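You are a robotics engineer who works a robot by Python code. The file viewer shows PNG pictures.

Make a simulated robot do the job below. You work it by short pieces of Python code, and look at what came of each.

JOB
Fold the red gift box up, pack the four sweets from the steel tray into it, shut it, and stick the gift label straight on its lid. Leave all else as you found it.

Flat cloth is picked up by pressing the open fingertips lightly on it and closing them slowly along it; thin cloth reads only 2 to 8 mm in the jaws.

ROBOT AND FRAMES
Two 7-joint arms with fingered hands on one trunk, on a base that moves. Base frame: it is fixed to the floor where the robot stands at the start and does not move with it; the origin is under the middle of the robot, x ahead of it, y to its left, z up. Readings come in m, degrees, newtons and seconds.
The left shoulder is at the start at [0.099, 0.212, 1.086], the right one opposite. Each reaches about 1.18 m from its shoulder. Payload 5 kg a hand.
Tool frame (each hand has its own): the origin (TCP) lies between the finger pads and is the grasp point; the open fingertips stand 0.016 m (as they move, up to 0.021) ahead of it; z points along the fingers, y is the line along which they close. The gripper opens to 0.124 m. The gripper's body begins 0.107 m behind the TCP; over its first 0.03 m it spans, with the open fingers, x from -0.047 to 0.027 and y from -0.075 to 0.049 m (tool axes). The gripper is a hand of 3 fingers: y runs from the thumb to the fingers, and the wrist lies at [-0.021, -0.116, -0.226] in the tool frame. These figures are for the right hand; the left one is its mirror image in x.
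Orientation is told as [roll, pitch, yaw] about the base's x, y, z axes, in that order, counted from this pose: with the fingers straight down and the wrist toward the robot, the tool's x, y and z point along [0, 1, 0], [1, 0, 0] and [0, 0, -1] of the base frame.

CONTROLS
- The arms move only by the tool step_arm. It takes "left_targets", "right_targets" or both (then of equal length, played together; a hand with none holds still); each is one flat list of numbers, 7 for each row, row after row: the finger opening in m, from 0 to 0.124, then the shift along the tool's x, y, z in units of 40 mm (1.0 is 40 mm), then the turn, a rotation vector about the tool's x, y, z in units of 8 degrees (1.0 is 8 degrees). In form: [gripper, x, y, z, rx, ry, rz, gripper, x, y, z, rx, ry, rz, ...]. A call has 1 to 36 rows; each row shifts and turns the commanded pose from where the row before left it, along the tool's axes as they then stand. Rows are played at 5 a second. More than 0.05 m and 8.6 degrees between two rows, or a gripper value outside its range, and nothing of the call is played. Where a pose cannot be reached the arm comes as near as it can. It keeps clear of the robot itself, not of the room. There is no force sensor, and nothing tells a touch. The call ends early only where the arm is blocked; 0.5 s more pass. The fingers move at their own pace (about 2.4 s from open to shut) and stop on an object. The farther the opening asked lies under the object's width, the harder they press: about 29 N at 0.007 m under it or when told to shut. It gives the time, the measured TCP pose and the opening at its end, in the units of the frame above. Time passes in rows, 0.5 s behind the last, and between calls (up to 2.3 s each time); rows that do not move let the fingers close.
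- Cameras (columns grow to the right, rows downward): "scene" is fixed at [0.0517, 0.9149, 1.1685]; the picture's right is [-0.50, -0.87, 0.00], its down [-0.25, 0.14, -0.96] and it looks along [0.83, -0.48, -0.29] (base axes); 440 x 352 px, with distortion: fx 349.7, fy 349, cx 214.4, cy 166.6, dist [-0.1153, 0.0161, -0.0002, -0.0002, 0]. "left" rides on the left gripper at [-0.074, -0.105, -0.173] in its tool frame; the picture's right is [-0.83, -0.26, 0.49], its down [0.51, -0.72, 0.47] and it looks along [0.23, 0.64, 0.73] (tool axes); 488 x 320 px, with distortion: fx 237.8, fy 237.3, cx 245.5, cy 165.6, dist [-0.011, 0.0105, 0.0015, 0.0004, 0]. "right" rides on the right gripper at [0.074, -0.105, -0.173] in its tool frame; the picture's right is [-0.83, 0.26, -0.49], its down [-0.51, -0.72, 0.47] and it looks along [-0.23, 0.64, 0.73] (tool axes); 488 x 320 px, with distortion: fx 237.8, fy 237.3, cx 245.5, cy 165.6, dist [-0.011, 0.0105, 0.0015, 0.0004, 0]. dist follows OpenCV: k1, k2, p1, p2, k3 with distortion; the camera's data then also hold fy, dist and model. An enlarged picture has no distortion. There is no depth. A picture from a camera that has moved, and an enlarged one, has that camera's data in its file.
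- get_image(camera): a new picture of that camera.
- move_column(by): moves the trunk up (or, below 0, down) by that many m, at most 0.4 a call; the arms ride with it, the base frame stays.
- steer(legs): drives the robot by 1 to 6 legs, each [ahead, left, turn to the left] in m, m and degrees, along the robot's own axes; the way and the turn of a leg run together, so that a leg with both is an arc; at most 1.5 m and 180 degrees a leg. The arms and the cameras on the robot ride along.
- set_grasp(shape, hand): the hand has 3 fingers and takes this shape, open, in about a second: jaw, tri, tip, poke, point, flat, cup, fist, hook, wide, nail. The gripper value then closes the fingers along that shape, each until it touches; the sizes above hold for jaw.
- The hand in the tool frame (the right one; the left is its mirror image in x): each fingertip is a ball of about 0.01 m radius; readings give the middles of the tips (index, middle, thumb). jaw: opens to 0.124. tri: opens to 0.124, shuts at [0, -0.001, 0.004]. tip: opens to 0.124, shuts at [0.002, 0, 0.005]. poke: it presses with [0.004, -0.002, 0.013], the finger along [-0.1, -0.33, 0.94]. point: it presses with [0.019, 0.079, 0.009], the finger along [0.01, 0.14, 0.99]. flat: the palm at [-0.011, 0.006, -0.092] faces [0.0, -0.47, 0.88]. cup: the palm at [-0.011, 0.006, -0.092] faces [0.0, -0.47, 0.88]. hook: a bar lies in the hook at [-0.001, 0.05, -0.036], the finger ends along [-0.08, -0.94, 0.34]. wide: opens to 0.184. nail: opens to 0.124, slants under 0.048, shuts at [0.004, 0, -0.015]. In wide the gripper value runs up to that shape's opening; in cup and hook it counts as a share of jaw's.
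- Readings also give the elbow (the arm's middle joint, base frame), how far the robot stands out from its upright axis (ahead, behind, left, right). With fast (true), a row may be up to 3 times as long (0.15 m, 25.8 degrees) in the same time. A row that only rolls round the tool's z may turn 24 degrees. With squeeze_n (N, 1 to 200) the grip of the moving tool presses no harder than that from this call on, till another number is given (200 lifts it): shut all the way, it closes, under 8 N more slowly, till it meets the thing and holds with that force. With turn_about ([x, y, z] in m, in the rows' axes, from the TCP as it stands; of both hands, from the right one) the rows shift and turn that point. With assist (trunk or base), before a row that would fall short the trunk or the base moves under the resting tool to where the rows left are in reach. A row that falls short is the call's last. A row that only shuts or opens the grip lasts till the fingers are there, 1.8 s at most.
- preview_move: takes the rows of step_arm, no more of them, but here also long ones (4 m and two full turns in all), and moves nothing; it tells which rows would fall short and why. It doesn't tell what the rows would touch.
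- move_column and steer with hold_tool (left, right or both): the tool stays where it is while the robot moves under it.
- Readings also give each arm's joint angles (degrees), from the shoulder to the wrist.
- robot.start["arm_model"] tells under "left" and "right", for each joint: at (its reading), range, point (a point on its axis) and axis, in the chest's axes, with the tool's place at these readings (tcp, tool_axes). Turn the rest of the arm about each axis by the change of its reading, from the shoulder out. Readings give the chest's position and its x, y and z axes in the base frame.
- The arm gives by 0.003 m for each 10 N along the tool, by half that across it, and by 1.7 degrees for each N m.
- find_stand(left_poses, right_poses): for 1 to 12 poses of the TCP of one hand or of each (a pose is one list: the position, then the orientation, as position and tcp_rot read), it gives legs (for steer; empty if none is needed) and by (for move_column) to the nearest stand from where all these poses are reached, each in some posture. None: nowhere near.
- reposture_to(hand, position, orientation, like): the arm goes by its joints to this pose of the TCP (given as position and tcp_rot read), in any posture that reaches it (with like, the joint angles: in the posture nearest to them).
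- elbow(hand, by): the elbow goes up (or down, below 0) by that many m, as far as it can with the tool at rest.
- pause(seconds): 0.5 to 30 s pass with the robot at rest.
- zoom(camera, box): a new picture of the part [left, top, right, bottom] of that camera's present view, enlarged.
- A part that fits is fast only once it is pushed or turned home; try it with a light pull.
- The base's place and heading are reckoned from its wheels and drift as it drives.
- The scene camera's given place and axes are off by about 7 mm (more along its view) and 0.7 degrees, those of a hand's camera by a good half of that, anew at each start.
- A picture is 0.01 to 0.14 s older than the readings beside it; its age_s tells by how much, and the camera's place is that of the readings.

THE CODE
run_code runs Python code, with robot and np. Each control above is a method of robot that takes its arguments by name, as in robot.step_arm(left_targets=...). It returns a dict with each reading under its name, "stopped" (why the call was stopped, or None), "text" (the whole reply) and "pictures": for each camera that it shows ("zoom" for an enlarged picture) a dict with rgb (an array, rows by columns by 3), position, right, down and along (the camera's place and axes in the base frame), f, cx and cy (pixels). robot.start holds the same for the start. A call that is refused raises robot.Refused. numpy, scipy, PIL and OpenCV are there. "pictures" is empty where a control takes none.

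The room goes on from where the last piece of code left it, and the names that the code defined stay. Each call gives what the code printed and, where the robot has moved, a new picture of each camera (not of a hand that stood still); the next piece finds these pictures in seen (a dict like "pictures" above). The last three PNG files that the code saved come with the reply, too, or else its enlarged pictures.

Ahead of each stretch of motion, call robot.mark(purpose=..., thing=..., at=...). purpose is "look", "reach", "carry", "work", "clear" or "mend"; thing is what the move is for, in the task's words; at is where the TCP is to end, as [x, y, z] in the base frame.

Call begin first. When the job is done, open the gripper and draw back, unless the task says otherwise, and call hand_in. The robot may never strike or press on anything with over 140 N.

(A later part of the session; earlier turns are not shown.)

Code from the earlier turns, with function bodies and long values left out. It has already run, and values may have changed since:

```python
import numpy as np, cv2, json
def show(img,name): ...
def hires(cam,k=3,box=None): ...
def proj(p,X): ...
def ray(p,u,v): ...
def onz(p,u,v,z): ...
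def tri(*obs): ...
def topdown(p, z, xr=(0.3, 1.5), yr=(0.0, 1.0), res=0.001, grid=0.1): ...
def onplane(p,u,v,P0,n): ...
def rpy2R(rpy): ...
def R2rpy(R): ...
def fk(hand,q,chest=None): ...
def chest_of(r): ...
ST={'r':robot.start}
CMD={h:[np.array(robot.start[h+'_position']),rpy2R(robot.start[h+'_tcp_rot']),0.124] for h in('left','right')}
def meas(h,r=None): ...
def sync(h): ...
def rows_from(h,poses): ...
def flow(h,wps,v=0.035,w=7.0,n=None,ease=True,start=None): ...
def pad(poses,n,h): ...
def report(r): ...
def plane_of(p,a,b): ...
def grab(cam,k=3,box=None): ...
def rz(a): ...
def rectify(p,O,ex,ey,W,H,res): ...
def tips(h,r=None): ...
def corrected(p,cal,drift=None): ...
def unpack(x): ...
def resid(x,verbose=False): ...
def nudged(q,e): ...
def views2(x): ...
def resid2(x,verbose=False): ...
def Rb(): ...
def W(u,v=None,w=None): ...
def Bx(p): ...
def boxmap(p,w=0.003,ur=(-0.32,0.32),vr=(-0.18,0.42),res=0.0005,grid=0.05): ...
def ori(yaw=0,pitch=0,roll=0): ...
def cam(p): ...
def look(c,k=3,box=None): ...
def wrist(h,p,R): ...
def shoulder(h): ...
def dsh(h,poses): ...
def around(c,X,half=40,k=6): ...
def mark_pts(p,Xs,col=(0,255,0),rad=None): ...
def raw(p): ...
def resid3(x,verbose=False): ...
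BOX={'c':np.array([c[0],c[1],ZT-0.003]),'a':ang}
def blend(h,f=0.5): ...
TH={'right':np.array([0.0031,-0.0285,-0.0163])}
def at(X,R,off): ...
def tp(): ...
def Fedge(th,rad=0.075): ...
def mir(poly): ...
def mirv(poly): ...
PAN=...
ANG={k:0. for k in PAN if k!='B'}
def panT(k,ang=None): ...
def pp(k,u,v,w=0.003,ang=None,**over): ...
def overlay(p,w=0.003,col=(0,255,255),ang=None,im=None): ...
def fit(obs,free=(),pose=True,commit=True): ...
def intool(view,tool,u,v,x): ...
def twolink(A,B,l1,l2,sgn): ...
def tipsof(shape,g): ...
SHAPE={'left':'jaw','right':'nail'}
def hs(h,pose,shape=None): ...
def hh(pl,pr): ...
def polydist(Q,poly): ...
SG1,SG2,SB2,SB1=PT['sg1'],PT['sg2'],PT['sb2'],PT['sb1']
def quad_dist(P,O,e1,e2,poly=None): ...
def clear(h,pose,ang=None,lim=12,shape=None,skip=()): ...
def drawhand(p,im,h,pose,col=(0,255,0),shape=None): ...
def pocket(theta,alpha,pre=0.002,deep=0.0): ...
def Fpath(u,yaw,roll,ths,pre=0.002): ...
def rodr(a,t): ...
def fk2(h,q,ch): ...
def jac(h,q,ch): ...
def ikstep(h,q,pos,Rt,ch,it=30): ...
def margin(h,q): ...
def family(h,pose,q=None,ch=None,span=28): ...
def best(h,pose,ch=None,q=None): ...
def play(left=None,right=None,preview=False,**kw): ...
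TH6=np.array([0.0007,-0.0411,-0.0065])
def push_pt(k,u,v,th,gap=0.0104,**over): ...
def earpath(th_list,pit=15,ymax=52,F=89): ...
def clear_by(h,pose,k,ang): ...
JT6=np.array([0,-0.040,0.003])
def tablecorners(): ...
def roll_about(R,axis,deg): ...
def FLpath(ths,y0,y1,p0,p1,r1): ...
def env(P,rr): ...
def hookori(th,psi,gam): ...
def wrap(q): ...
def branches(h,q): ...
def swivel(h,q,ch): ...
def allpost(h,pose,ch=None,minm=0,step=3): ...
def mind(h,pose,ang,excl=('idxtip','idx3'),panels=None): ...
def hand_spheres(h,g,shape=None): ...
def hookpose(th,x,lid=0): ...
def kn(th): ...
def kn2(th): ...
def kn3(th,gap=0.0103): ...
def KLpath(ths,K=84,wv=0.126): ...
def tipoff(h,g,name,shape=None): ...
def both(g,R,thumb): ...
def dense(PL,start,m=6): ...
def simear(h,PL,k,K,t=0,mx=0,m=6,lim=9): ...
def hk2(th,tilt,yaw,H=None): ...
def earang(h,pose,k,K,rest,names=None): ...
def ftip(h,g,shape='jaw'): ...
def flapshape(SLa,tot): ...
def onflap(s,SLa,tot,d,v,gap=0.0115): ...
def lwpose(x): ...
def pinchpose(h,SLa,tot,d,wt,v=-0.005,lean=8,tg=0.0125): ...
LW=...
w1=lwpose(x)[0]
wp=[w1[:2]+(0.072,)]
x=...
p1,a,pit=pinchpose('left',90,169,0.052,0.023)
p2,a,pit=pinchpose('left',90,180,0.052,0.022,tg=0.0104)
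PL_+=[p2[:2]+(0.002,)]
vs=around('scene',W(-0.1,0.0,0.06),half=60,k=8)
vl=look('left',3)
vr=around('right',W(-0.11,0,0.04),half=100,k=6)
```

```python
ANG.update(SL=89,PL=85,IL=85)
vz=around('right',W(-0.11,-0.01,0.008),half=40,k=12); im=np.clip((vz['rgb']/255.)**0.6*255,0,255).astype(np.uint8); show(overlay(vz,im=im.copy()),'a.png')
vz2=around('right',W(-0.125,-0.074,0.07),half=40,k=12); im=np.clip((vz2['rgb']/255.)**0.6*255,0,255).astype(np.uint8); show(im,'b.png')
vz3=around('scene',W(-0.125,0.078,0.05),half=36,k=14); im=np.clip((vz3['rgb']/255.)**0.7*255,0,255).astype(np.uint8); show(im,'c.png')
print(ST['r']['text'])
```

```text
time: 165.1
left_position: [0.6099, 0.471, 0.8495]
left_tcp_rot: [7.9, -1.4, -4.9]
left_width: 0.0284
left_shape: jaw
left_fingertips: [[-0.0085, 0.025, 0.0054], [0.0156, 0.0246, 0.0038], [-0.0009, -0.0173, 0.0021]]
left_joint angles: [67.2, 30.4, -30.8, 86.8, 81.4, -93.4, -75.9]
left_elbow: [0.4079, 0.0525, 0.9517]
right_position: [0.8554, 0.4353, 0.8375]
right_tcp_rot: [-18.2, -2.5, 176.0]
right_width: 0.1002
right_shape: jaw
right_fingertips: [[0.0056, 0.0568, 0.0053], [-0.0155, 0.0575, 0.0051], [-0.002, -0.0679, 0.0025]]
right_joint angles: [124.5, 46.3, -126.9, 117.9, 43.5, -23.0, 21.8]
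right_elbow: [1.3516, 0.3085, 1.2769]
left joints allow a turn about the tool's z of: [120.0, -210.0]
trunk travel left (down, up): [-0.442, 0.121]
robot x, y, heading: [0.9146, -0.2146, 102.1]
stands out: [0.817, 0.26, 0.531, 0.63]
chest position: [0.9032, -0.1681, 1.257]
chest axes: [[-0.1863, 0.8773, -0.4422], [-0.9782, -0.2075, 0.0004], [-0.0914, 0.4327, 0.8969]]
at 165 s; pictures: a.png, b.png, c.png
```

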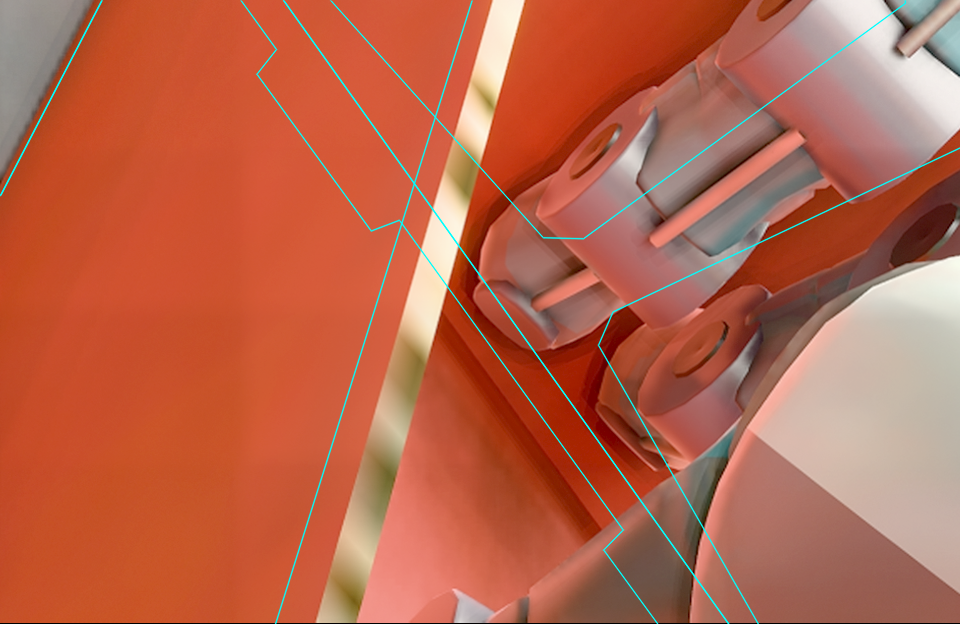

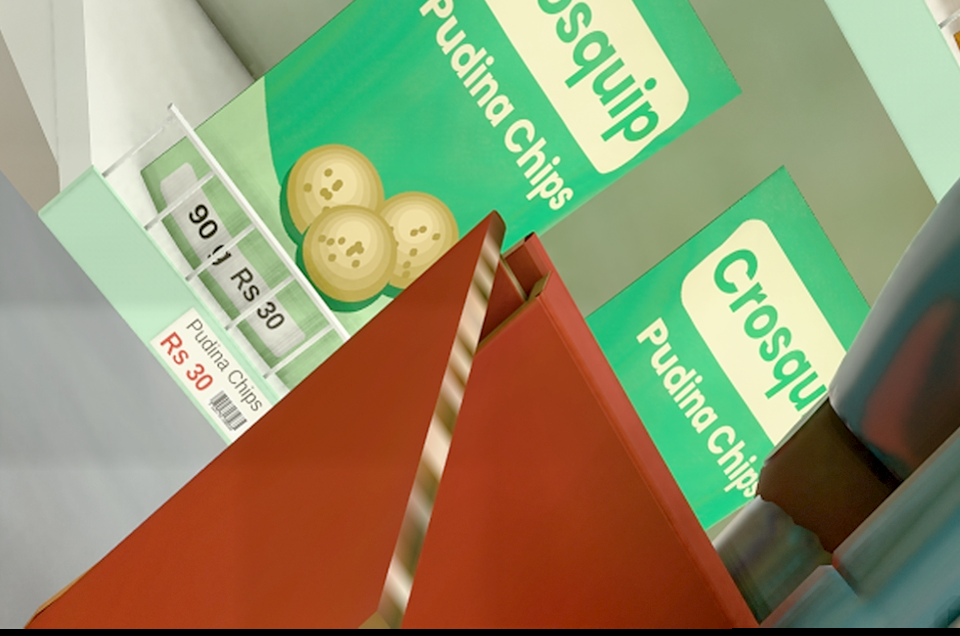

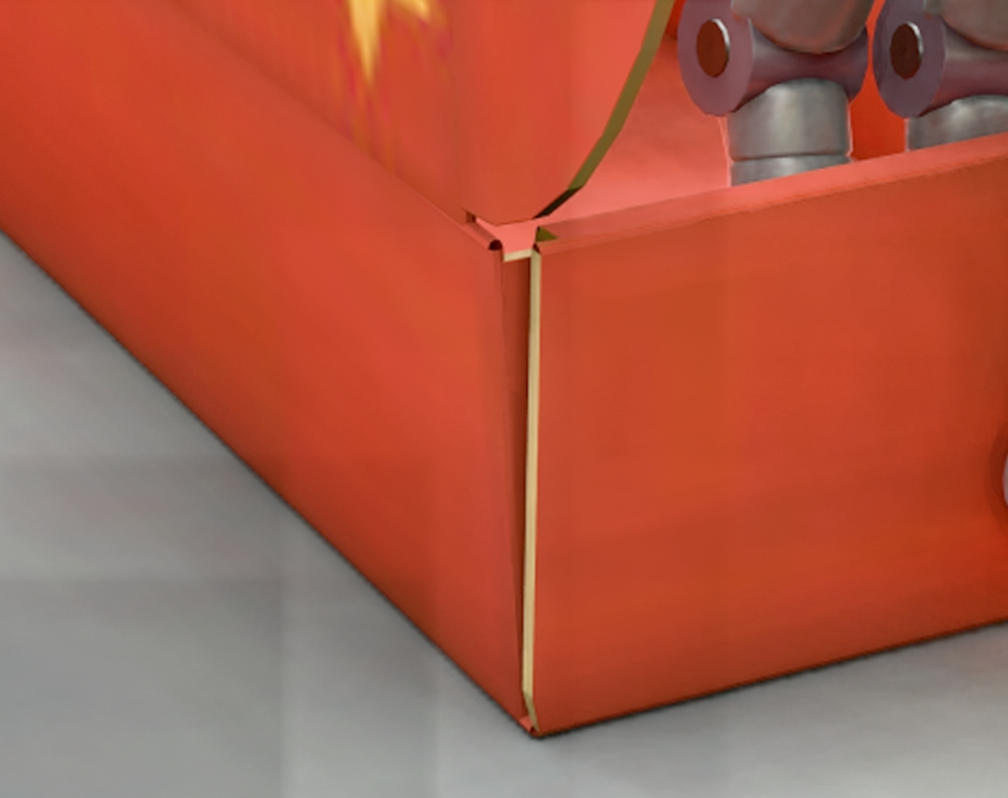

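```python
p3=(CMD['left'][0]+Rb()@[0.000,0,-0.001],roll_about(ori(-90,7,0),Rb()[:,0],8),0.0)
PL_=flow('left',[p3],w=3.5,ease=False)+[p3]
r=play(PL_); tp()
vr=around('right',W(-0.11,0,0.04),half=100,k=6); show(vr['rgb'],'c.png')
```

```text
t=166.2 stopped: None
  left [0.6068 0.4717 0.8481] rot [8.1, -7.3, -5.4] w 0.0222 err mm [-1.4  0.5  1.3] deg 0.4 elbow [0.4096, 0.0499, 0.9438] q [66.2, 29.9, -28.4, 84.0, 85.9, -93.5, -78.9]
  right [0.8552 0.4353 0.8375] rot [-18.2, -2.5, 176.0] w 0.1003 err mm [-0.7 -1.8  9.4] deg 0.5 elbow [1.3516, 0.3085, 1.2769] q [124.5, 46.4, -126.9, 117.9, 43.5, -22.9, 21.8]
  left tool [[-0.0093, 0.0177, 0.0041], [0.0154, 0.0173, 0.0041], [-0.0011, -0.0126, 0.0012]] box [[-0.1091, -0.0159, 0.0259], [-0.1096, 0.0086, 0.0293], [-0.1396, -0.0078, 0.026]]
  right tool [[0.0056, 0.0568, 0.0053], [-0.0155, 0.0575, 0.0051], [-0.0023, -0.0697, 0.0019]] box [[0.0663, -0.0276, 0.0141], [0.0657, -0.0076, 0.0209], [0.1928, -0.0198, 0.0142]]
at 167 s; pictures: scene, left, c.png
```

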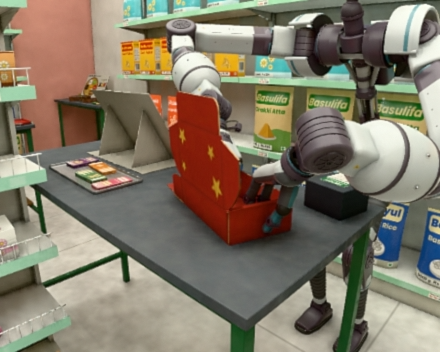

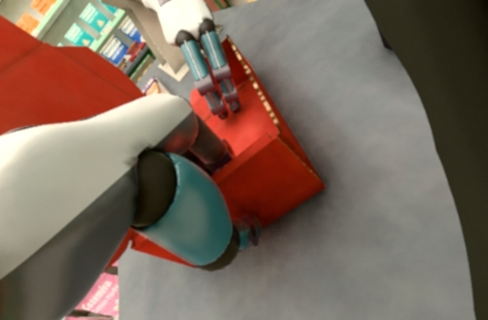

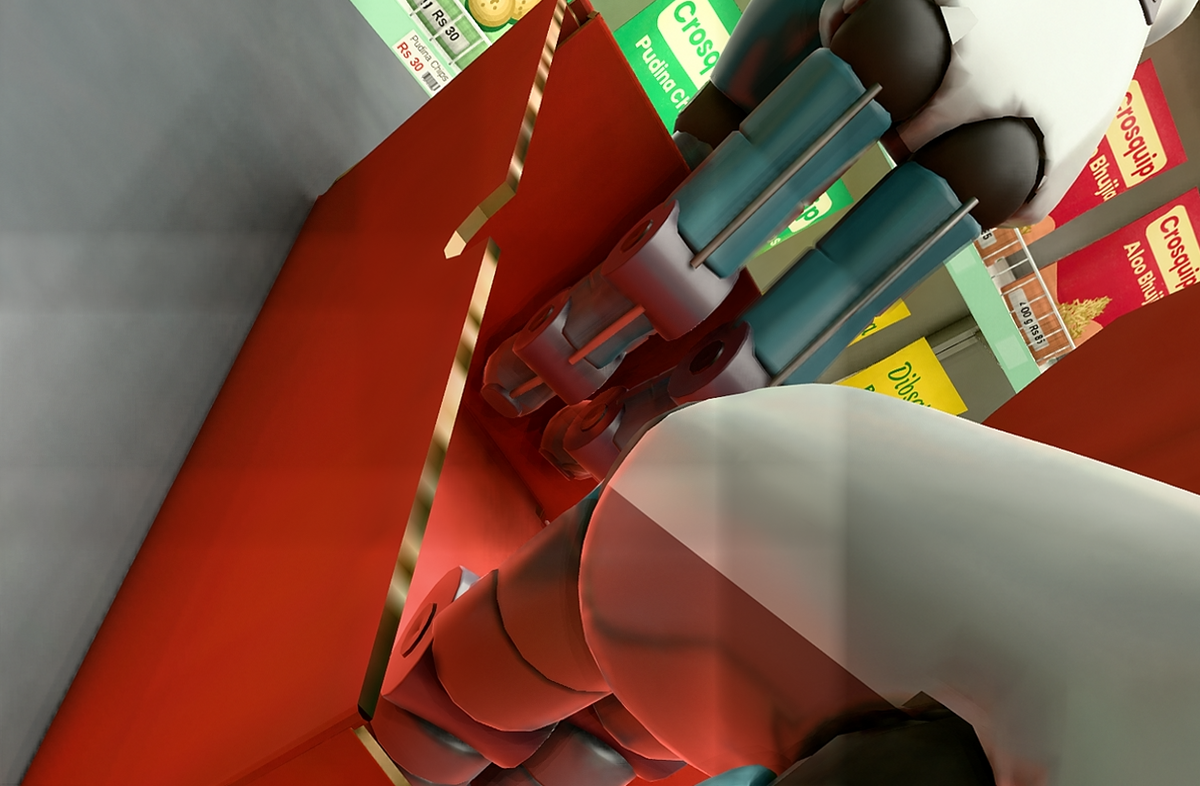

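```python
ANG.update(SL=90,PL=90,IL=90)
vz=around('right',W(-0.12,0.02,0.003),half=32,k=15); im=np.clip((vz['rgb']/255.)**0.6*255,0,255).astype(np.uint8); show(im,'a.png')
vz2=around('right',W(-0.125,-0.074,0.07),half=40,k=12); im=np.clip((vz2['rgb']/255.)**0.6*255,0,255).astype(np.uint8); show(im,'b.png')
vz3=around('scene',W(-0.125,0.078,0.05),half=36,k=14); im=np.clip((vz3['rgb']/255.)**0.7*255,0,255).astype(np.uint8); show(im,'c.png')
```

```text
at 167 s; pictures: a.png, b.png, c.png
```

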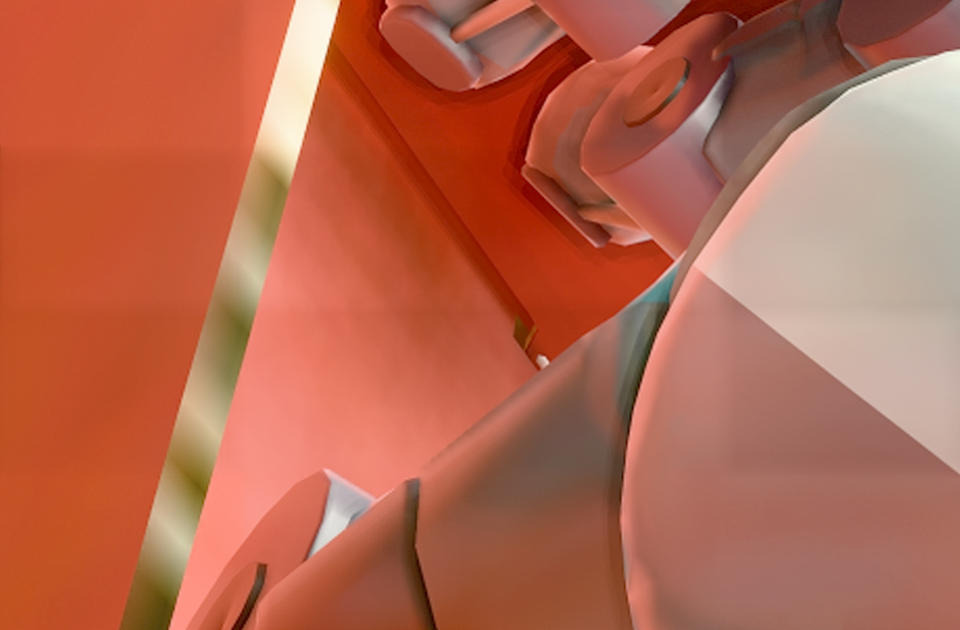

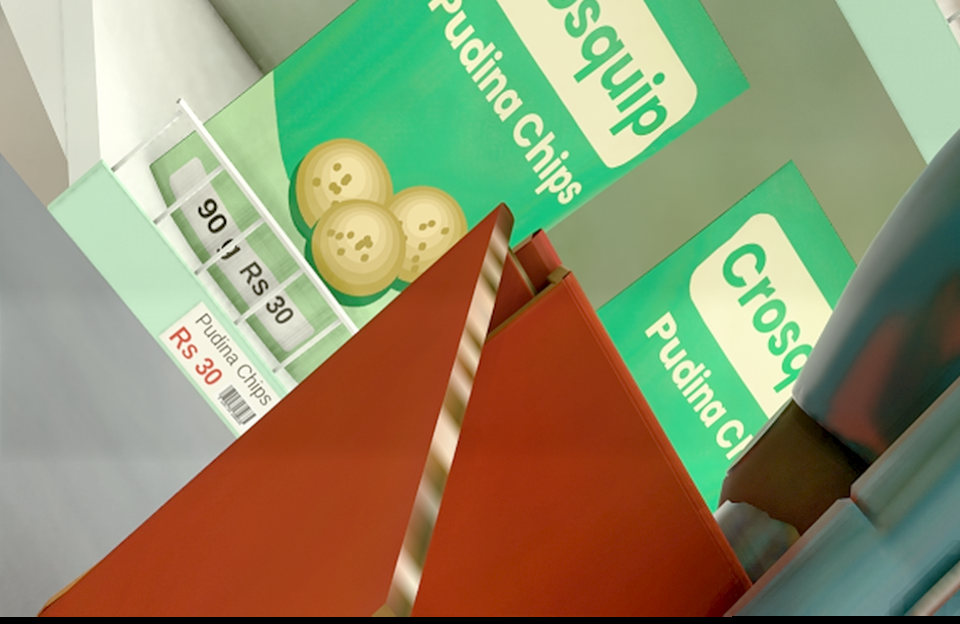

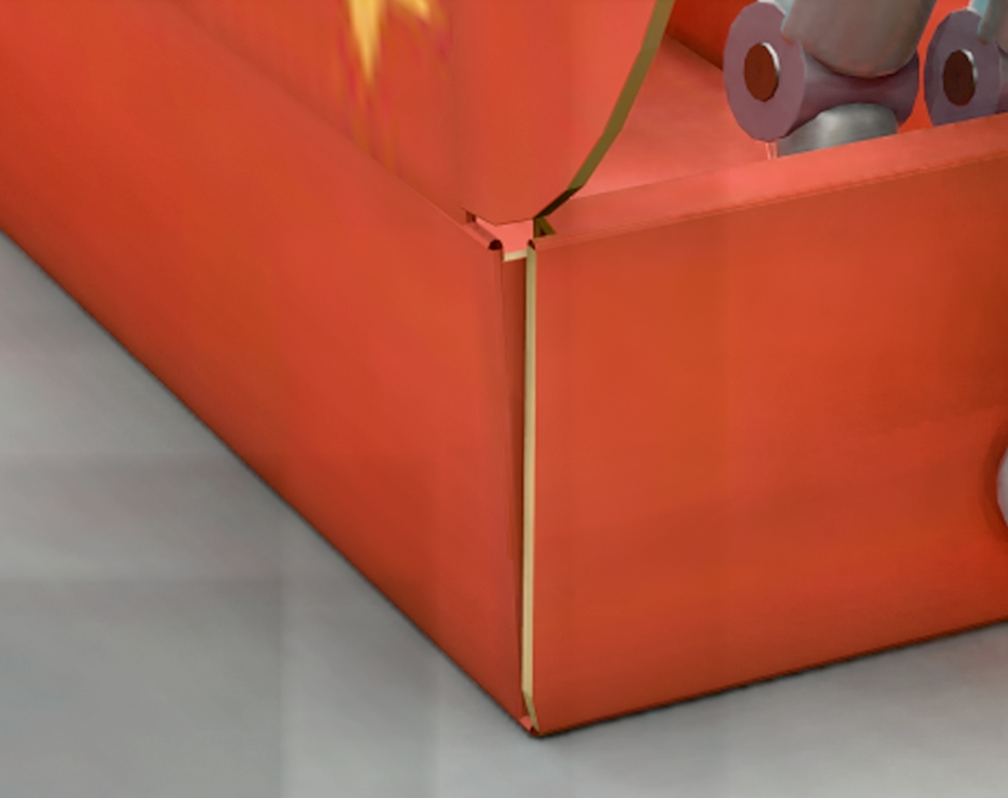

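```python
p4=(CMD['left'][0]+Rb()@[-0.001,0,-0.001],roll_about(ori(-90,-1,0),Rb()[:,0],8),0.0)
PL_=flow('left',[p4],w=4,ease=False)
r=play(PL_); tp()
vz=around('right',W(-0.12,0.02,0.003),half=32,k=15); im=np.clip((vz['rgb']/255.)**0.6*255,0,255).astype(np.uint8); show(im,'a.png')
vz2=around('right',W(-0.125,-0.074,0.07),half=40,k=12); im=np.clip((vz2['rgb']/255.)**0.6*255,0,255).astype(np.uint8); show(im,'b.png')
vz3=around('scene',W(-0.125,0.078,0.05),half=36,k=14); im=np.clip((vz3['rgb']/255.)**0.7*255,0,255).astype(np.uint8); show(im,'c.png')
```

```text
t=167.6 stopped: None
  left [0.604  0.4711 0.8476] rot [8.0, 0.5, -4.6] w 0.0149 err mm [-3.2 -0.2  1.8] deg 0.2 elbow [0.4063, 0.0547, 0.9517] q [67.5, 30.7, -31.5, 87.4, 80.0, -93.4, -75.5]
  right [0.8552 0.4353 0.8375] rot [-18.2, -2.5, 176.0] w 0.1002 err mm [-0.7 -1.8  9.4] deg 0.5 elbow [1.3516, 0.3085, 1.2769] q [124.5, 46.3, -126.9, 117.9, 43.5, -22.9, 21.8]
  left tool [[-0.0079, 0.0145, 0.0031], [0.0153, 0.0136, 0.0035], [-0.0007, -0.0104, 0.0005]] box [[-0.1155, -0.0152, 0.0242], [-0.1164, 0.0078, 0.027], [-0.1404, -0.0085, 0.028]]
  right tool [[0.0056, 0.0568, 0.0053], [-0.0155, 0.0575, 0.0051], [-0.0023, -0.0697, 0.0019]] box [[0.0663, -0.0276, 0.0141], [0.0657, -0.0076, 0.0209], [0.1928, -0.0198, 0.0142]]
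at 168 s; pictures: scene, left, a.png, b.png, c.png
```

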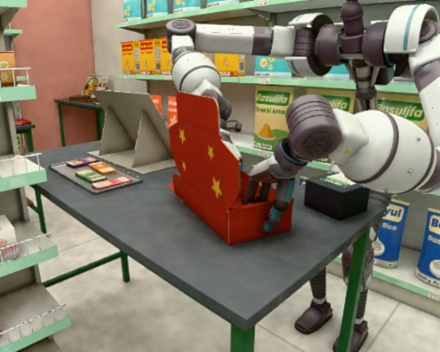

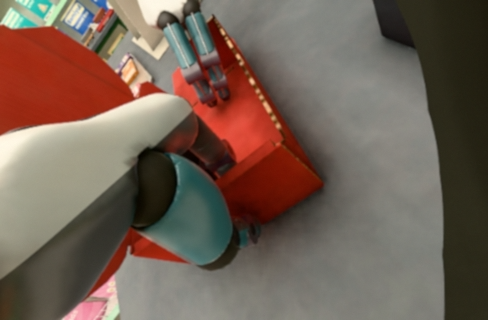

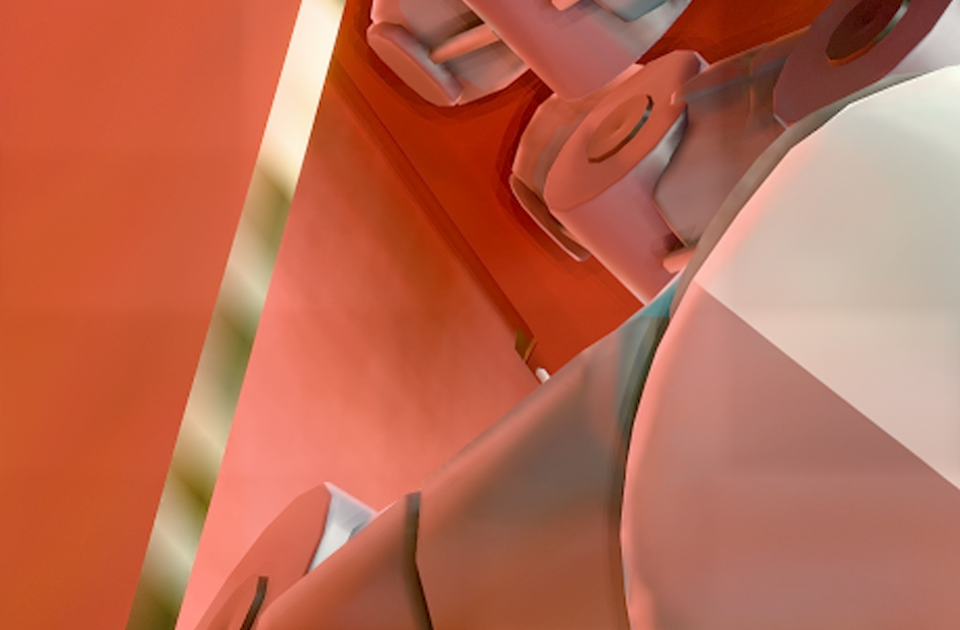

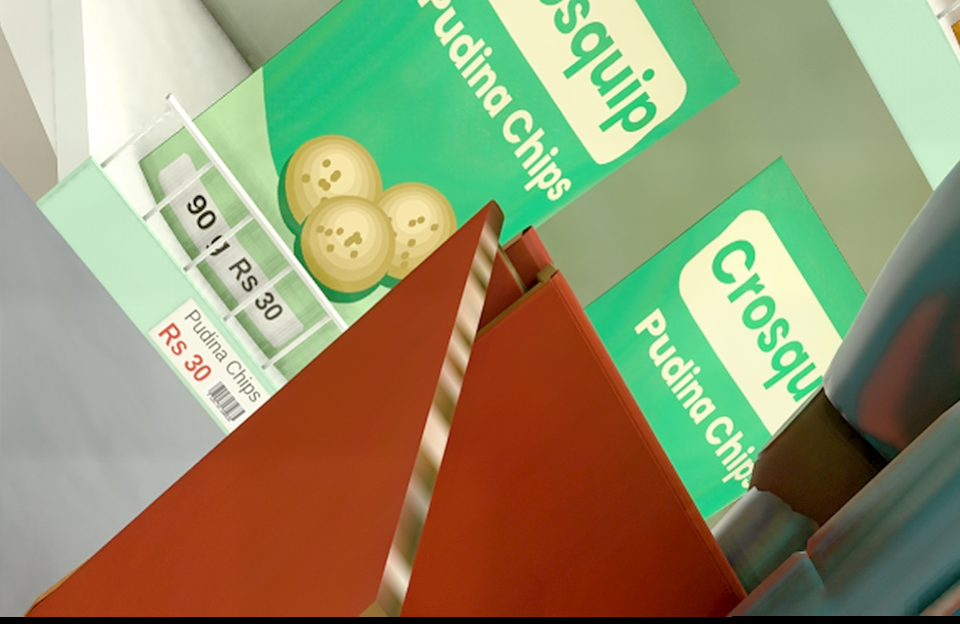

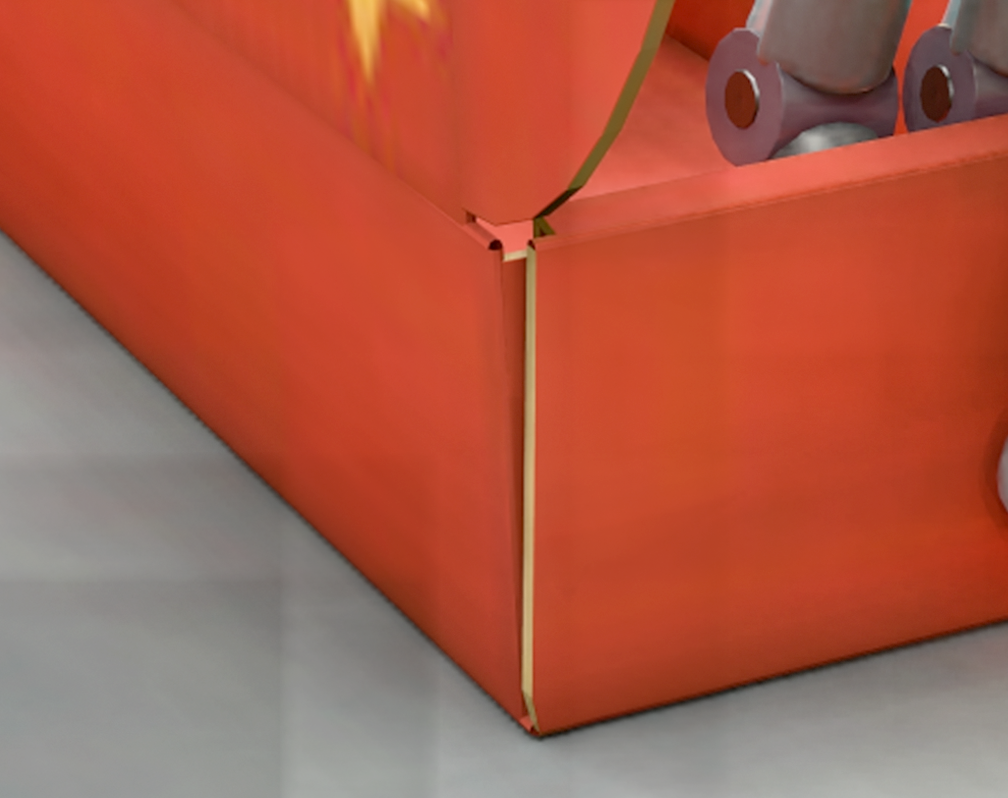

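```python
p5=(CMD['left'][0]+Rb()@[0.001,0,0],CMD['left'][1],0.020)
r=play([(CMD['left'][0],CMD['left'][1],0.012),p5,p5]); tp()
def three():
    vz=around('right',W(-0.12,0.02,0.003),half=32,k=15); im=np.clip((vz['rgb']/255.)**0.6*255,0,255).astype(np.uint8); show(im,'a.png')
    vz2=around('right',W(-0.125,-0.074,0.07),half=40,k=12); im=np.clip((vz2['rgb']/255.)**0.6*255,0,255).astype(np.uint8); show(im,'b.png')
    vz3=around('scene',W(-0.125,0.078,0.05),half=36,k=14); im=np.clip((vz3['rgb']/255.)**0.7*255,0,255).astype(np.uint8); show(im,'c.png')
three()
```

```text
t=168.7 stopped: None
  left [0.6081 0.4713 0.848 ] rot [8.1, 0.3, -4.6] w 0.0201 err mm [-0.1  0.1  2.2] deg 0.2 elbow [0.4051, 0.0551, 0.9511] q [67.3, 30.6, -31.5, 87.6, 79.9, -93.1, -75.3]
  right [0.8552 0.4353 0.8375] rot [-18.2, -2.5, 176.0] w 0.1002 err mm [-0.7 -1.8  9.4] deg 0.5 elbow [1.3516, 0.3085, 1.2769] q [124.5, 46.3, -126.9, 117.9, 43.5, -22.9, 21.8]
  left tool [[-0.0078, 0.0147, 0.0028], [0.0149, 0.0159, 0.0033], [-0.0006, -0.0149, 0.002]] box [[-0.1112, -0.0146, 0.0249], [-0.11, 0.0079, 0.0276], [-0.1408, -0.0076, 0.0269]]
  right tool [[0.0056, 0.0568, 0.0053], [-0.0155, 0.0575, 0.0051], [-0.0023, -0.0697, 0.0019]] box [[0.0663, -0.0276, 0.0141], [0.0657, -0.0076, 0.0209], [0.1928, -0.0198, 0.0142]]
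at 169 s; pictures: scene, left, a.png, b.png, c.png
```

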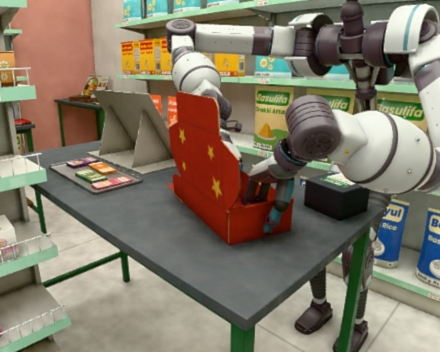

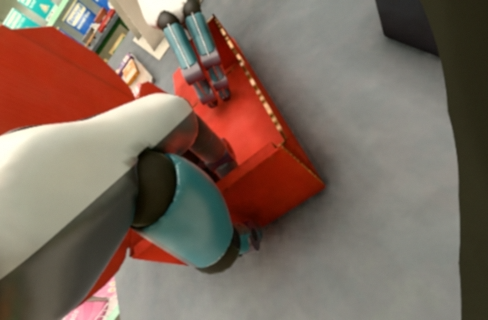

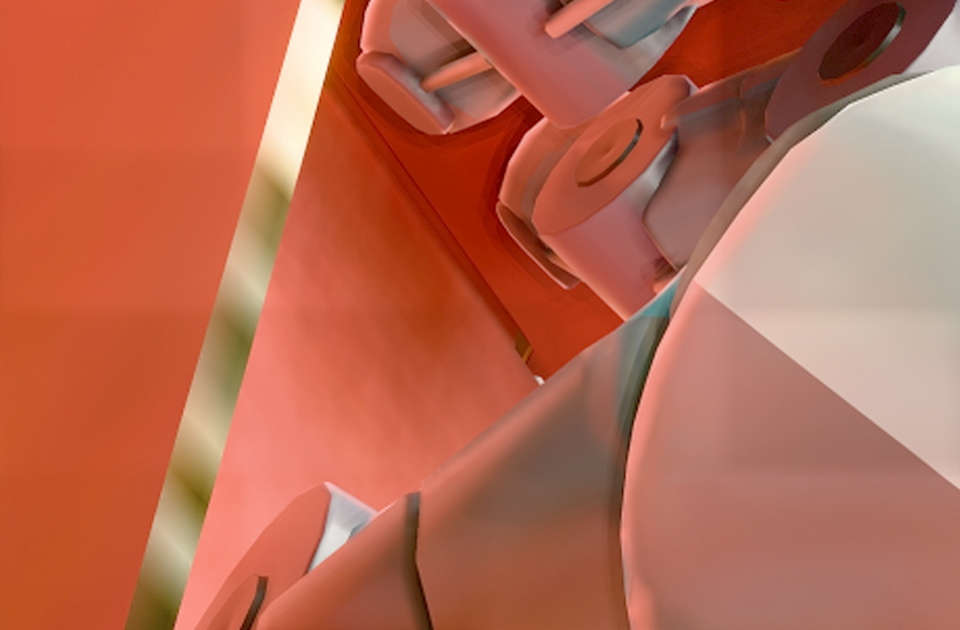

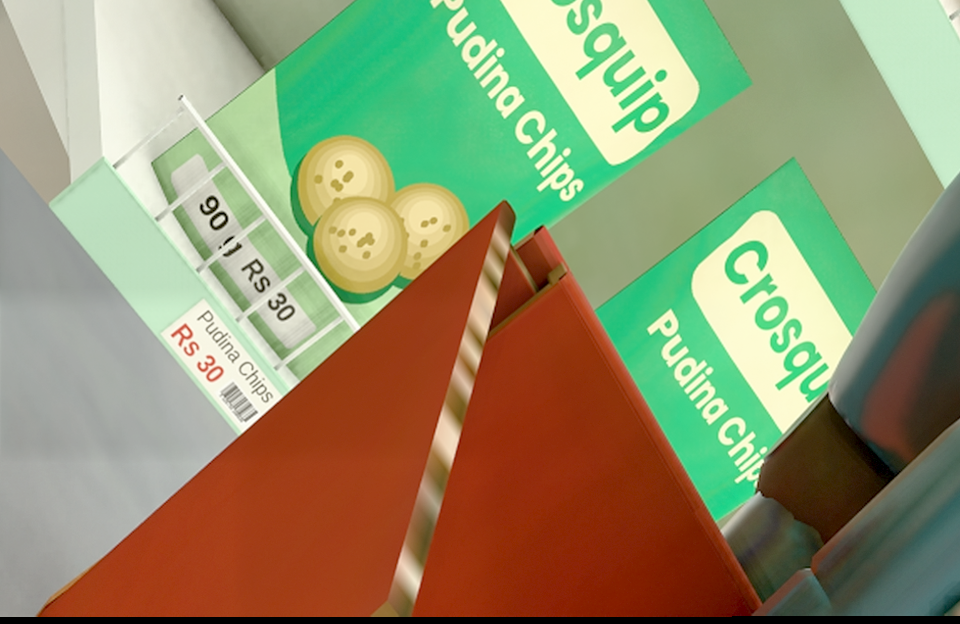

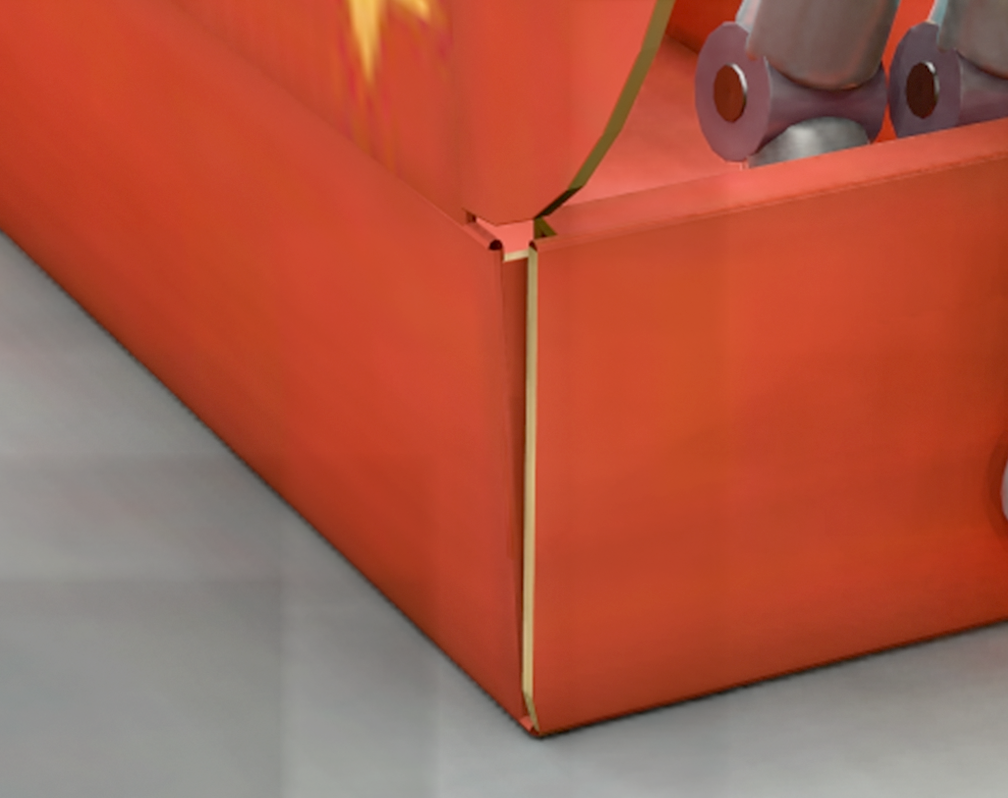

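```python
print(TH,TH6,JT6,SG1,SG2,SB2)
for g in(0.124,0.06,0.035): print(g,[np.round(tipoff('right',g,k,'nail'),4) for k in('thtip','idxtip','midtip')])
print(robot.start['arm_model']['right'])
```

```text
{'right': array([ 0.0031, -0.0281, -0.0164])} [ 0.0007 -0.0411 -0.0065] [ 0.    -0.04   0.003] [1.1671 0.5092 1.0842] [1.578  0.6137 1.0824] [1.2077 0.3624 0.8228]
0.124 [array([ 0.002, -0.072,  0.002]), array([0.003 , 0.0715, 0.003 ]), array([-0.013, -0.004, -0.056])]
0.06 [array([ 0.002, -0.04 , -0.007]), array([ 0.003 ,  0.0395, -0.006 ]), array([-0.013, -0.004, -0.056])]
0.035 [array([ 0.002 , -0.0275, -0.016 ]), array([ 0.003,  0.027, -0.015]), array([-0.013, -0.004, -0.056])]
{'at': [123.14, 25.06, -55.1, 112.98, 60.01, -115.17, 69.78], 'range': [[-66.0, 170.0], [-23.0, 147.0], [-147.0, 147.0], [2.0, 144.0], [-164.0, 164.0], [-115.0, 115.0], [-172.0, 172.0]], 'point': [[0.02, -0.128, 0.0], [0.02, -0.2117, 0.0], [0.1289, -0.2725, 0.0711], [0.3821, -0.3877, 0.2609], [0.3622, -0.2712, 0.3464], [0.2672, -0.0162, 0.4733], [0.3198, -0.0162, 0.4574]], 'axis': [[0.0, -1.0, 0.0], [0.5467, 0.0, -0.8374], [0.7585, -0.4235, 0.4952], [-0.6513, -0.5183, 0.5543], [-0.3163, 0.8493, 0.4226], [0.2719, -0.3456, 0.8981], [0.9571, -0.0001, -0.2898]], 'slides': [False, False, False, False, False, False, False], 'tcp': [0.4937, 0.0051, 0.3595], 'tool_axes': [[0.0001, 1.0, 0.0], [0.8074, 0.0, 0.5899], [0.5899, -0.0001, -0.8074]]}
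at 169 s; pictures: none, as the robot has not moved
```

```python
def armclear(h,q,ch=None):
    ch=ch or chest_of(ST['r']); P=fk2(h,q,ch)[2]
    S=np.vstack([np.linspace(P[3],P[5],10),np.linspace(P[1],P[3],8)]); rr=np.r_[np.linspace(0.075,0.06,10),np.full(8,0.075)]
    e=env(S,rr); return {k:round(v.min()*1000) for k,v in e.items() if v.min()<0.06}
def track(h,poses,q=None,angs=None,shape=None,lim=12,every=1,skip=()):
    ch=chest_of(ST['r']); q=np.array(ST['r'][h+'_joint angles'] if q is None else q,float)
    for i,p_ in enumerate(poses):
        q,ok=ikstep(h,q,p_[0],p_[1],ch,80)
        if i%every==0 or i==len(poses)-1: print(i,np.round(Bx(p_[0]),3),round(p_[2],3),'' if ok else 'NOIK',np.round(q).astype(int),int(margin(h,q)[0]),'arm',armclear(h,q,ch),clear(h,p_,angs[i] if angs else None,lim=lim,shape=shape,skip=skip))
    return q
B0=dict(c=BOX['c'].copy(),a=BOX['a'])
q0=np.array(ST['r']['right_joint angles'])
for d,a in(((0,0),-4.6),((-0.05,-0.015),-6),((-0.08,-0.015),-6)):
    BOX['c']=B0['c']+[d[0],d[1],0]; BOX['a']=a; print('shift',d,a)
    ps=[at(W(0.30,-0.005,0.011),roll_about(ori(88,p,0),[1,0,0],5),TH['right'])+(0.035,) for p in(13,20,30)]
    ps+=[at(W(0.265,-0.005,0.07),roll_about(ori(88,30,0),[1,0,0],5),TH['right'])+(0.035,)]
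    ps+=[at(W(0.20,-0.01,0.11),roll_about(ori(80,50,0),[1,0,0],8),ftip('right',0.065))+(0.065,)]
    track('right',ps,q0,shape='nail',lim=25,skip=tuple(PAN))
BOX.update(c=B0['c'].copy(),a=B0['a'])
```

```text
shift (0, 0) -4.6
0 [0.269 0.    0.002] 0.035  [ 146   41 -169  110   59   24   18] -21 arm {'sign': -24} {'sign': (-21, 'wrist'), 'table': (0, 'thtip')}
1 [ 0.268 -0.     0.006] 0.035  [ 143   45 -167  108   57   30   17] -20 arm {'sign': -34} {'sign': (-32, 'wrist'), 'table': (-3, 'th2')}
2 [ 0.268 -0.001  0.011] 0.035  [ 139   49 -165  105   56   40   15] -17 arm {'sign': -43} {'sign': (-40, 'wrist'), 'table': (-8, 'th2')}
3 [ 0.233 -0.001  0.07 ] 0.035  [ 146   47 -165  110   57   36   18] -17 arm {'sign': -22} {'sign': (-19, 'wrist')}
4 [ 0.229 -0.015  0.08 ] 0.065  [ 132   60 -152  111   63   48    2] -5 arm {'sign': -15} {'sign': (-13, 'wrist')}
shift (-0.05, -0.015) -6
0 [0.269 0.    0.002] 0.035  [ 140   46 -157  114   60   12   15] -9 arm {'sign': 27} {'sign': (29, 'wrist'), 'table': (0, 'thtip')}
1 [ 0.268 -0.     0.006] 0.035  [ 138   49 -155  113   59   19   14] -8 arm {'sign': 8} {'sign': (10, 'wrist'), 'table': (-3, 'th2')}
2 [ 0.268 -0.001  0.011] 0.035  [ 134   53 -154  110   57   29   12] -6 arm {'sign': -17} {'sign': (-15, 'wrist'), 'table': (-8, 'th2')}
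3 [ 0.233 -0.001  0.07 ] 0.035  [ 140   52 -152  114   59   24   15] -5 arm {'sign': 20} {'sign': (22, 'wrist')}
4 [ 0.229 -0.015  0.08 ] 0.065  [ 120   62 -137  115   66   38   -4] 10 arm {'sign': 16} {'sign': (18, 'wrist')}
shift (-0.08, -0.015) -6
0 [0.269 0.    0.002] 0.035  [ 137   46 -150  114   60    7   16] -3 arm {'sign': 43} {'sign': (53, 'wrist'), 'table': (0, 'thtip')}
1 [ 0.268 -0.     0.006] 0.035  [ 134   50 -149  113   58   14   14] -1 arm {'sign': 27} {'sign': (33, 'wrist'), 'table': (-3, 'th2')}
2 [ 0.268 -0.001  0.011] 0.035  [ 129   53 -147  111   56   24   12] 0 arm {'sign': 5} {'sign': (7, 'wrist'), 'table': (-8, 'th2')}
3 [ 0.233 -0.001  0.07 ] 0.035  [ 135   52 -145  114   59   20   15] 2 arm {'sign': 40} {'sign': (44, 'wrist')}
4 [ 0.229 -0.015  0.08 ] 0.065  [ 113   62 -127  116   67   33   -6] 20 arm {'sign': 35} {'sign': (37, 'wrist')}
at 169 s; pictures: none, as the robot has not moved
```

```python
def setbox_left(xl,yl,a):
    BOX['a']=a; BOX['c']=np.array([xl,yl,B0['c'][2]])+Rb()@[0.1265,0,0]
BOX.update(c=B0['c'].copy(),a=B0['a']); print('left wall now',W(-0.1265,0,0))
ch=chest_of(ST['r'])
for xl,yl,a in((0.54,0.47,-6),(0.54,0.47,-12),(0.55,0.48,-18)):
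    setbox_left(xl,yl,a); print('==',xl,yl,a)
    for X,p in(((0.295,-0.005,0.011),13),((0.27,-0.005,0.06),30)):
        p_=at(W(*X),roll_about(ori(86,p,0),[1,0,0],4),TH['right'])+(0.035,)
        F=family('right',p_,q0,ch,span=40); F=[q for q in F if margin('right',q)[0]>3]; F.sort(key=lambda q:swivel('right',q,ch))
        for q in F[::max(1,len(F)//5)]: print('  ',p,round(swivel('right',q,ch)),np.round(q).astype(int),int(margin('right',q)[0]),np.round(fk2('right',q,ch)[2][3],2),armclear('right',q,ch))
BOX.update(c=B0['c'].copy(),a=B0['a']); print(swivel('right',q0,ch))
```

```text
left wall now [0.6081 0.4786 0.8191]
== 0.54 0.47 -6
   13 80 [ 68  60 -60 113 -95  39 148] 24 [1.46 0.16 1.06] {'sign': 32}
   13 95 [ 92  63 -91 113 -89  26 148] 23 [1.46 0.2  1.15] {'sign': 32}
   13 109 [ 116   60 -120  113  -77   14  144] 26 [1.44 0.24 1.23] {'sign': 34}
   13 119 [ 127   55 -135  113  -50    6  122] 11 [1.41 0.26 1.28] {'sign': 35}
   13 122 [ 130   53 -140  113  -20    4   93] 6 [1.4  0.27 1.3 ] {'sign': 36}
   13 125 [ 132   52 -143  113   10    4   64] 3 [1.4  0.27 1.31] {'sign': 36}
   30 38 [ 37  33 -10 114 -97  63 131] 30 [1.33 0.06 0.86] {'sign': 27}
   30 71 [ 54  57 -42 114 -79  35 130] 30 [1.46 0.12 1.01] {'sign': 27}
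   30 90 [ 82  65 -78 114 -57  19 116] 30 [1.48 0.17 1.12] {'sign': 27}
   30 102 [ 104   65 -105  114  -24   13   88] 30 [1.47 0.2  1.19] {'sign': 27}
   30 110 [ 118   62 -122  114   14   12   54] 24 [1.45 0.22 1.23] {'sign': 27}
   30 122 [ 131   56 -141  114   52   17   21] 6 [1.42 0.25 1.29] {'sign': 27}
== 0.54 0.47 -12
   13 -23 [  37  -17   22  121   32 -112  -70] 3 [ 0.95 -0.02  0.8 ] {'table': 37}
   13 25 [ 31  22  -5 121  57 -81 -39] 22 [1.26 0.   0.81] {'table': 58}
   13 69 [ 50  56 -42 121  68 -45 -19] 22 [1.45 0.11 1.  ] {}
   13 95 [ 90  65 -91 121  66 -24  -4] 22 [1.47 0.19 1.14] {}
   13 113 [ 122   59 -130  121   41  -10   31] 17 [1.44 0.24 1.25] {}
   13 122 [ 131   54 -142  121   -5   -8   81] 4 [1.41 0.26 1.3 ] {}
   30 68 [ 44  56 -34 122 -98  33 147] 21 [1.46 0.08 0.99] {}
   30 95 [ 88  68 -89 122 -91   8 153] 18 [1.49 0.17 1.15] {}
   30 104 [ 106   67 -111  122  -54    0  119] 21 [1.48 0.19 1.2 ] {}
   30 104 [ 107   67 -111  122    1    0   65] 21 [1.48 0.19 1.2 ] {}
   30 104 [ 107   67 -111  122   55    0   10] 21 [1.48 0.19 1.2 ] {}
   30 115 [ 125   62 -134  122   92   10  -22] 13 [1.45 0.22 1.26] {}
== 0.55 0.48 -18
   13 -21 [  31  -17   19  127   31 -107  -64] 5 [ 0.96 -0.06  0.79] {'table': 59}
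   13 23 [ 26  20  -3 127  51 -80 -34] 16 [ 1.25 -0.04  0.8 ] {}
   13 64 [ 40  53 -34 127  56 -49 -10] 16 [1.45 0.07 0.96] {}
   13 88 [ 74  66 -76 127  49 -31  12] 16 [1.48 0.15 1.1 ] {}
   13 105 [ 109   64 -116  127   31  -21   38] 16 [1.47 0.21 1.2 ] {}
   13 120 [ 129   56 -141  127   -2  -18   79] 6 [1.43 0.25 1.28] {}
   30 -21 [  32  -17   22  128   48 -102  -62] 5 [ 0.96 -0.06  0.79] {}
   30 33 [ 25  29  -6 128  65 -59 -34] 15 [ 1.32 -0.03  0.83] {}
   30 77 [ 48  63 -46 128  59 -23  -6] 15 [1.49 0.09 1.04] {}
   30 94 [ 83  70 -86 128  26 -11  35] 15 [1.5  0.15 1.14] {}
   30 104 [ 106   68 -113  128  -20  -11   86] 15 [1.49 0.18 1.2 ] {}
113.47838215945615
at 169 s; pictures: none, as the robot has not moved
```

```python
setbox_left(0.54,0.472,-12); ANG.update(K=86.5,KR=0)
res=[]
for g in(0.02,0.04):
  io=tipoff('right',g,'idxtip','jaw')
  for yaw in(30,45,60,75):
    for pit in(20,30,40):
      for rol in(-10,0,10,20):
        R=ori(yaw,pit,rol); X=pp('KR',0.182,0.0765+0.042,-0.0135)
        p_=at(W(X),R,io)+(g,)
        m=mind('right',p_,{},excl=('idxtip','idx3'),panels=['KR','DR','Lid','K','SR','PR','IR'])
        k=min(m,key=m.get); res.append((round(m[k]*1000),k,g,yaw,pit,rol,round(m.get('DR',1)*1000),round(m['sign']*1000)))
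res.sort(reverse=True)
for x in res[:25]: print(x)
BOX.update(c=B0['c'].copy(),a=B0['a'])
```

```text
(10, 'KR', 0.04, 75, 20, 20, 23, 28)
(10, 'KR', 0.04, 45, 20, 10, 10, 131)
(10, 'KR', 0.02, 75, 20, 20, 22, 35)
(10, 'IR', 0.04, 60, 20, 20, 25, 52)
(10, 'IR', 0.04, 45, 20, 20, 24, 102)
(10, 'IR', 0.04, 30, 20, 20, 22, 160)
(9, 'KR', 0.02, 75, 30, 20, 24, 23)
(8, 'KR', 0.04, 60, 20, 10, 12, 78)
(8, 'DR', 0.04, 30, 20, 10, 8, 188)
(8, 'DR', 0.02, 60, 20, 10, 8, 81)
(7, 'KR', 0.04, 75, 20, 10, 13, 41)
(7, 'KR', 0.02, 75, 20, 10, 10, 47)
(7, 'KR', 0.02, 60, 20, 20, 24, 56)
(6, 'KR', 0.02, 75, 30, 10, 15, 32)
(6, 'KR', 0.02, 60, 30, 10, 15, 74)
(5, 'KR', 0.02, 75, 40, 20, 27, 19)
(5, 'KR', 0.02, 75, 40, 10, 19, 24)
(5, 'KR', 0.02, 45, 20, 10, 6, 131)
(4, 'table', 0.04, 75, 30, 10, 16, 26)
(4, 'KR', 0.02, 60, 30, 20, 26, 53)
(4, 'KR', 0.02, 45, 20, 20, 22, 102)
(4, 'KR', 0.02, 30, 20, 20, 20, 157)
(4, 'KR', 0.02, 30, 20, 10, 4, 185)
(3, 'KR', 0.04, 75, 20, 0, 4, 61)
(3, 'KR', 0.02, 60, 30, 0, 6, 96)
at 169 s; pictures: none, as the robot has not moved
```

```python
setbox_left(0.54,0.472,-12); SHAPE['right']='nail'
def KRway(g=0.055):
    io=tipoff('right',g,'idxtip','nail'); out=[]
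    for t,yaw,pit,rol in((-4,52,17,18),(20,54,17,15),(45,58,16,10),(70,62,15,4),(95,66,14,0),(115,70,14,-3),(130,72,14,-5)):
        out.append(at(W(pp('KR',0.181,0.0765+0.040,-0.0104,KR=t,K=88)),ori(yaw,pit,rol),io)+(g,0.02))
    return out
wp=KRway(); save=list(CMD['right']); CMD['right']=list(wp[0][:3])
PR_=flow('right',wp[1:],v=0.022)
print(clear('right',wp[0][:3],lim=20))
simear('right',PR_,'KR',88,lim=14)
p_=wp[0]; F=family('right',p_,q0,ch,span=45); F=[q for q in F if margin('right',q)[0]>3]; F.sort(key=lambda q:swivel('right',q,ch))
for q in F[::max(1,len(F)//7)]: print('  ',round(swivel('right',q,ch)),np.round(q).astype(int),int(margin('right',q)[0]),np.round(fk2('right',q,ch)[2][3],2),armclear('right',q,ch))
CMD['right']=save; SHAPE['right']='jaw'; BOX.update(c=B0['c'].copy(),a=B0['a'])
```

```text
{'table': (12, 'thtip'), 'KR': (3, 'idxtip'), 'DR': (18, 'idx1'), 'PR': (19, 'thtip'), 'IR': (9, 'thtip')}
[0.235 0.038 0.022] [0.181 0.086 0.043] 0.055 6 ('idxtip', 1) {'table': (12, 'thtip'), 'KR': (1, 'idxtip'), 'IR': (9, 'thtip')}
[0.238 0.023 0.023] [0.182 0.067 0.043] 0.055 24 ('idxtip', 0) {'table': (13, 'thtip'), 'KR': (0, 'idxtip'), 'DR': (5, 'idx1'), 'IR': (10, 'thtip')}
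[0.234 0.008 0.025] [0.174 0.048 0.044] 0.055 47 ('idx2', 0) {'KR': (0, 'idx2'), 'DR': (5, 'idx1'), 'IR': (11, 'thtip')}
[ 0.224 -0.003  0.026] [0.161 0.032 0.045] 0.055 80 ('idx2', 0) {'KR': (0, 'idx2'), 'IR': (12, 'thtip')}
[ 0.209 -0.006  0.027] [0.143 0.025 0.045] 0.055 106 ('idx2', 0) {'KR': (0, 'idx2'), 'PR': (14, 'thtip'), 'IR': (14, 'thtip')}
[ 0.193 -0.006  0.028] [0.125 0.02  0.045] 0.055 122 ('idx2', 0) {'KR': (0, 'idx2')}
[0.177 0.002 0.028] [0.108 0.023 0.045] 0.055 135 ('idx2', 0) {'KR': (0, 'idx2')}
[0.17  0.007 0.028] [0.1   0.027 0.045] 0.055 142 ('idx2', 0) {'KR': (0, 'idx2')}
   -24 [ 40 -18  20 116  27 -93 -32] 5 [0.94 0.01 0.81] {'table': 20}
   6 [ 36   6   2 116  39 -78 -10] 28 [1.13 0.01 0.78] {'table': 24}
   36 [ 39  30 -17 116  47 -60  10] 28 [1.31 0.06 0.85] {'table': 51}
   62 [ 52  49 -40 116  47 -43  29] 28 [1.41 0.13 0.96] {}
   81 [ 72  58 -67 116  41 -32  48] 28 [1.44 0.18 1.06] {}
   94 [ 93  59 -94 116  30 -25  69] 28 [1.44 0.22 1.14] {}
   106 [ 111   57 -116  116   13  -21   94] 28 [1.42 0.25 1.21] {}
   118 [ 125   52 -133  116   -9  -21  122] 13 [1.39 0.28 1.27] {}
at 169 s; pictures: none, as the robot has not moved
```

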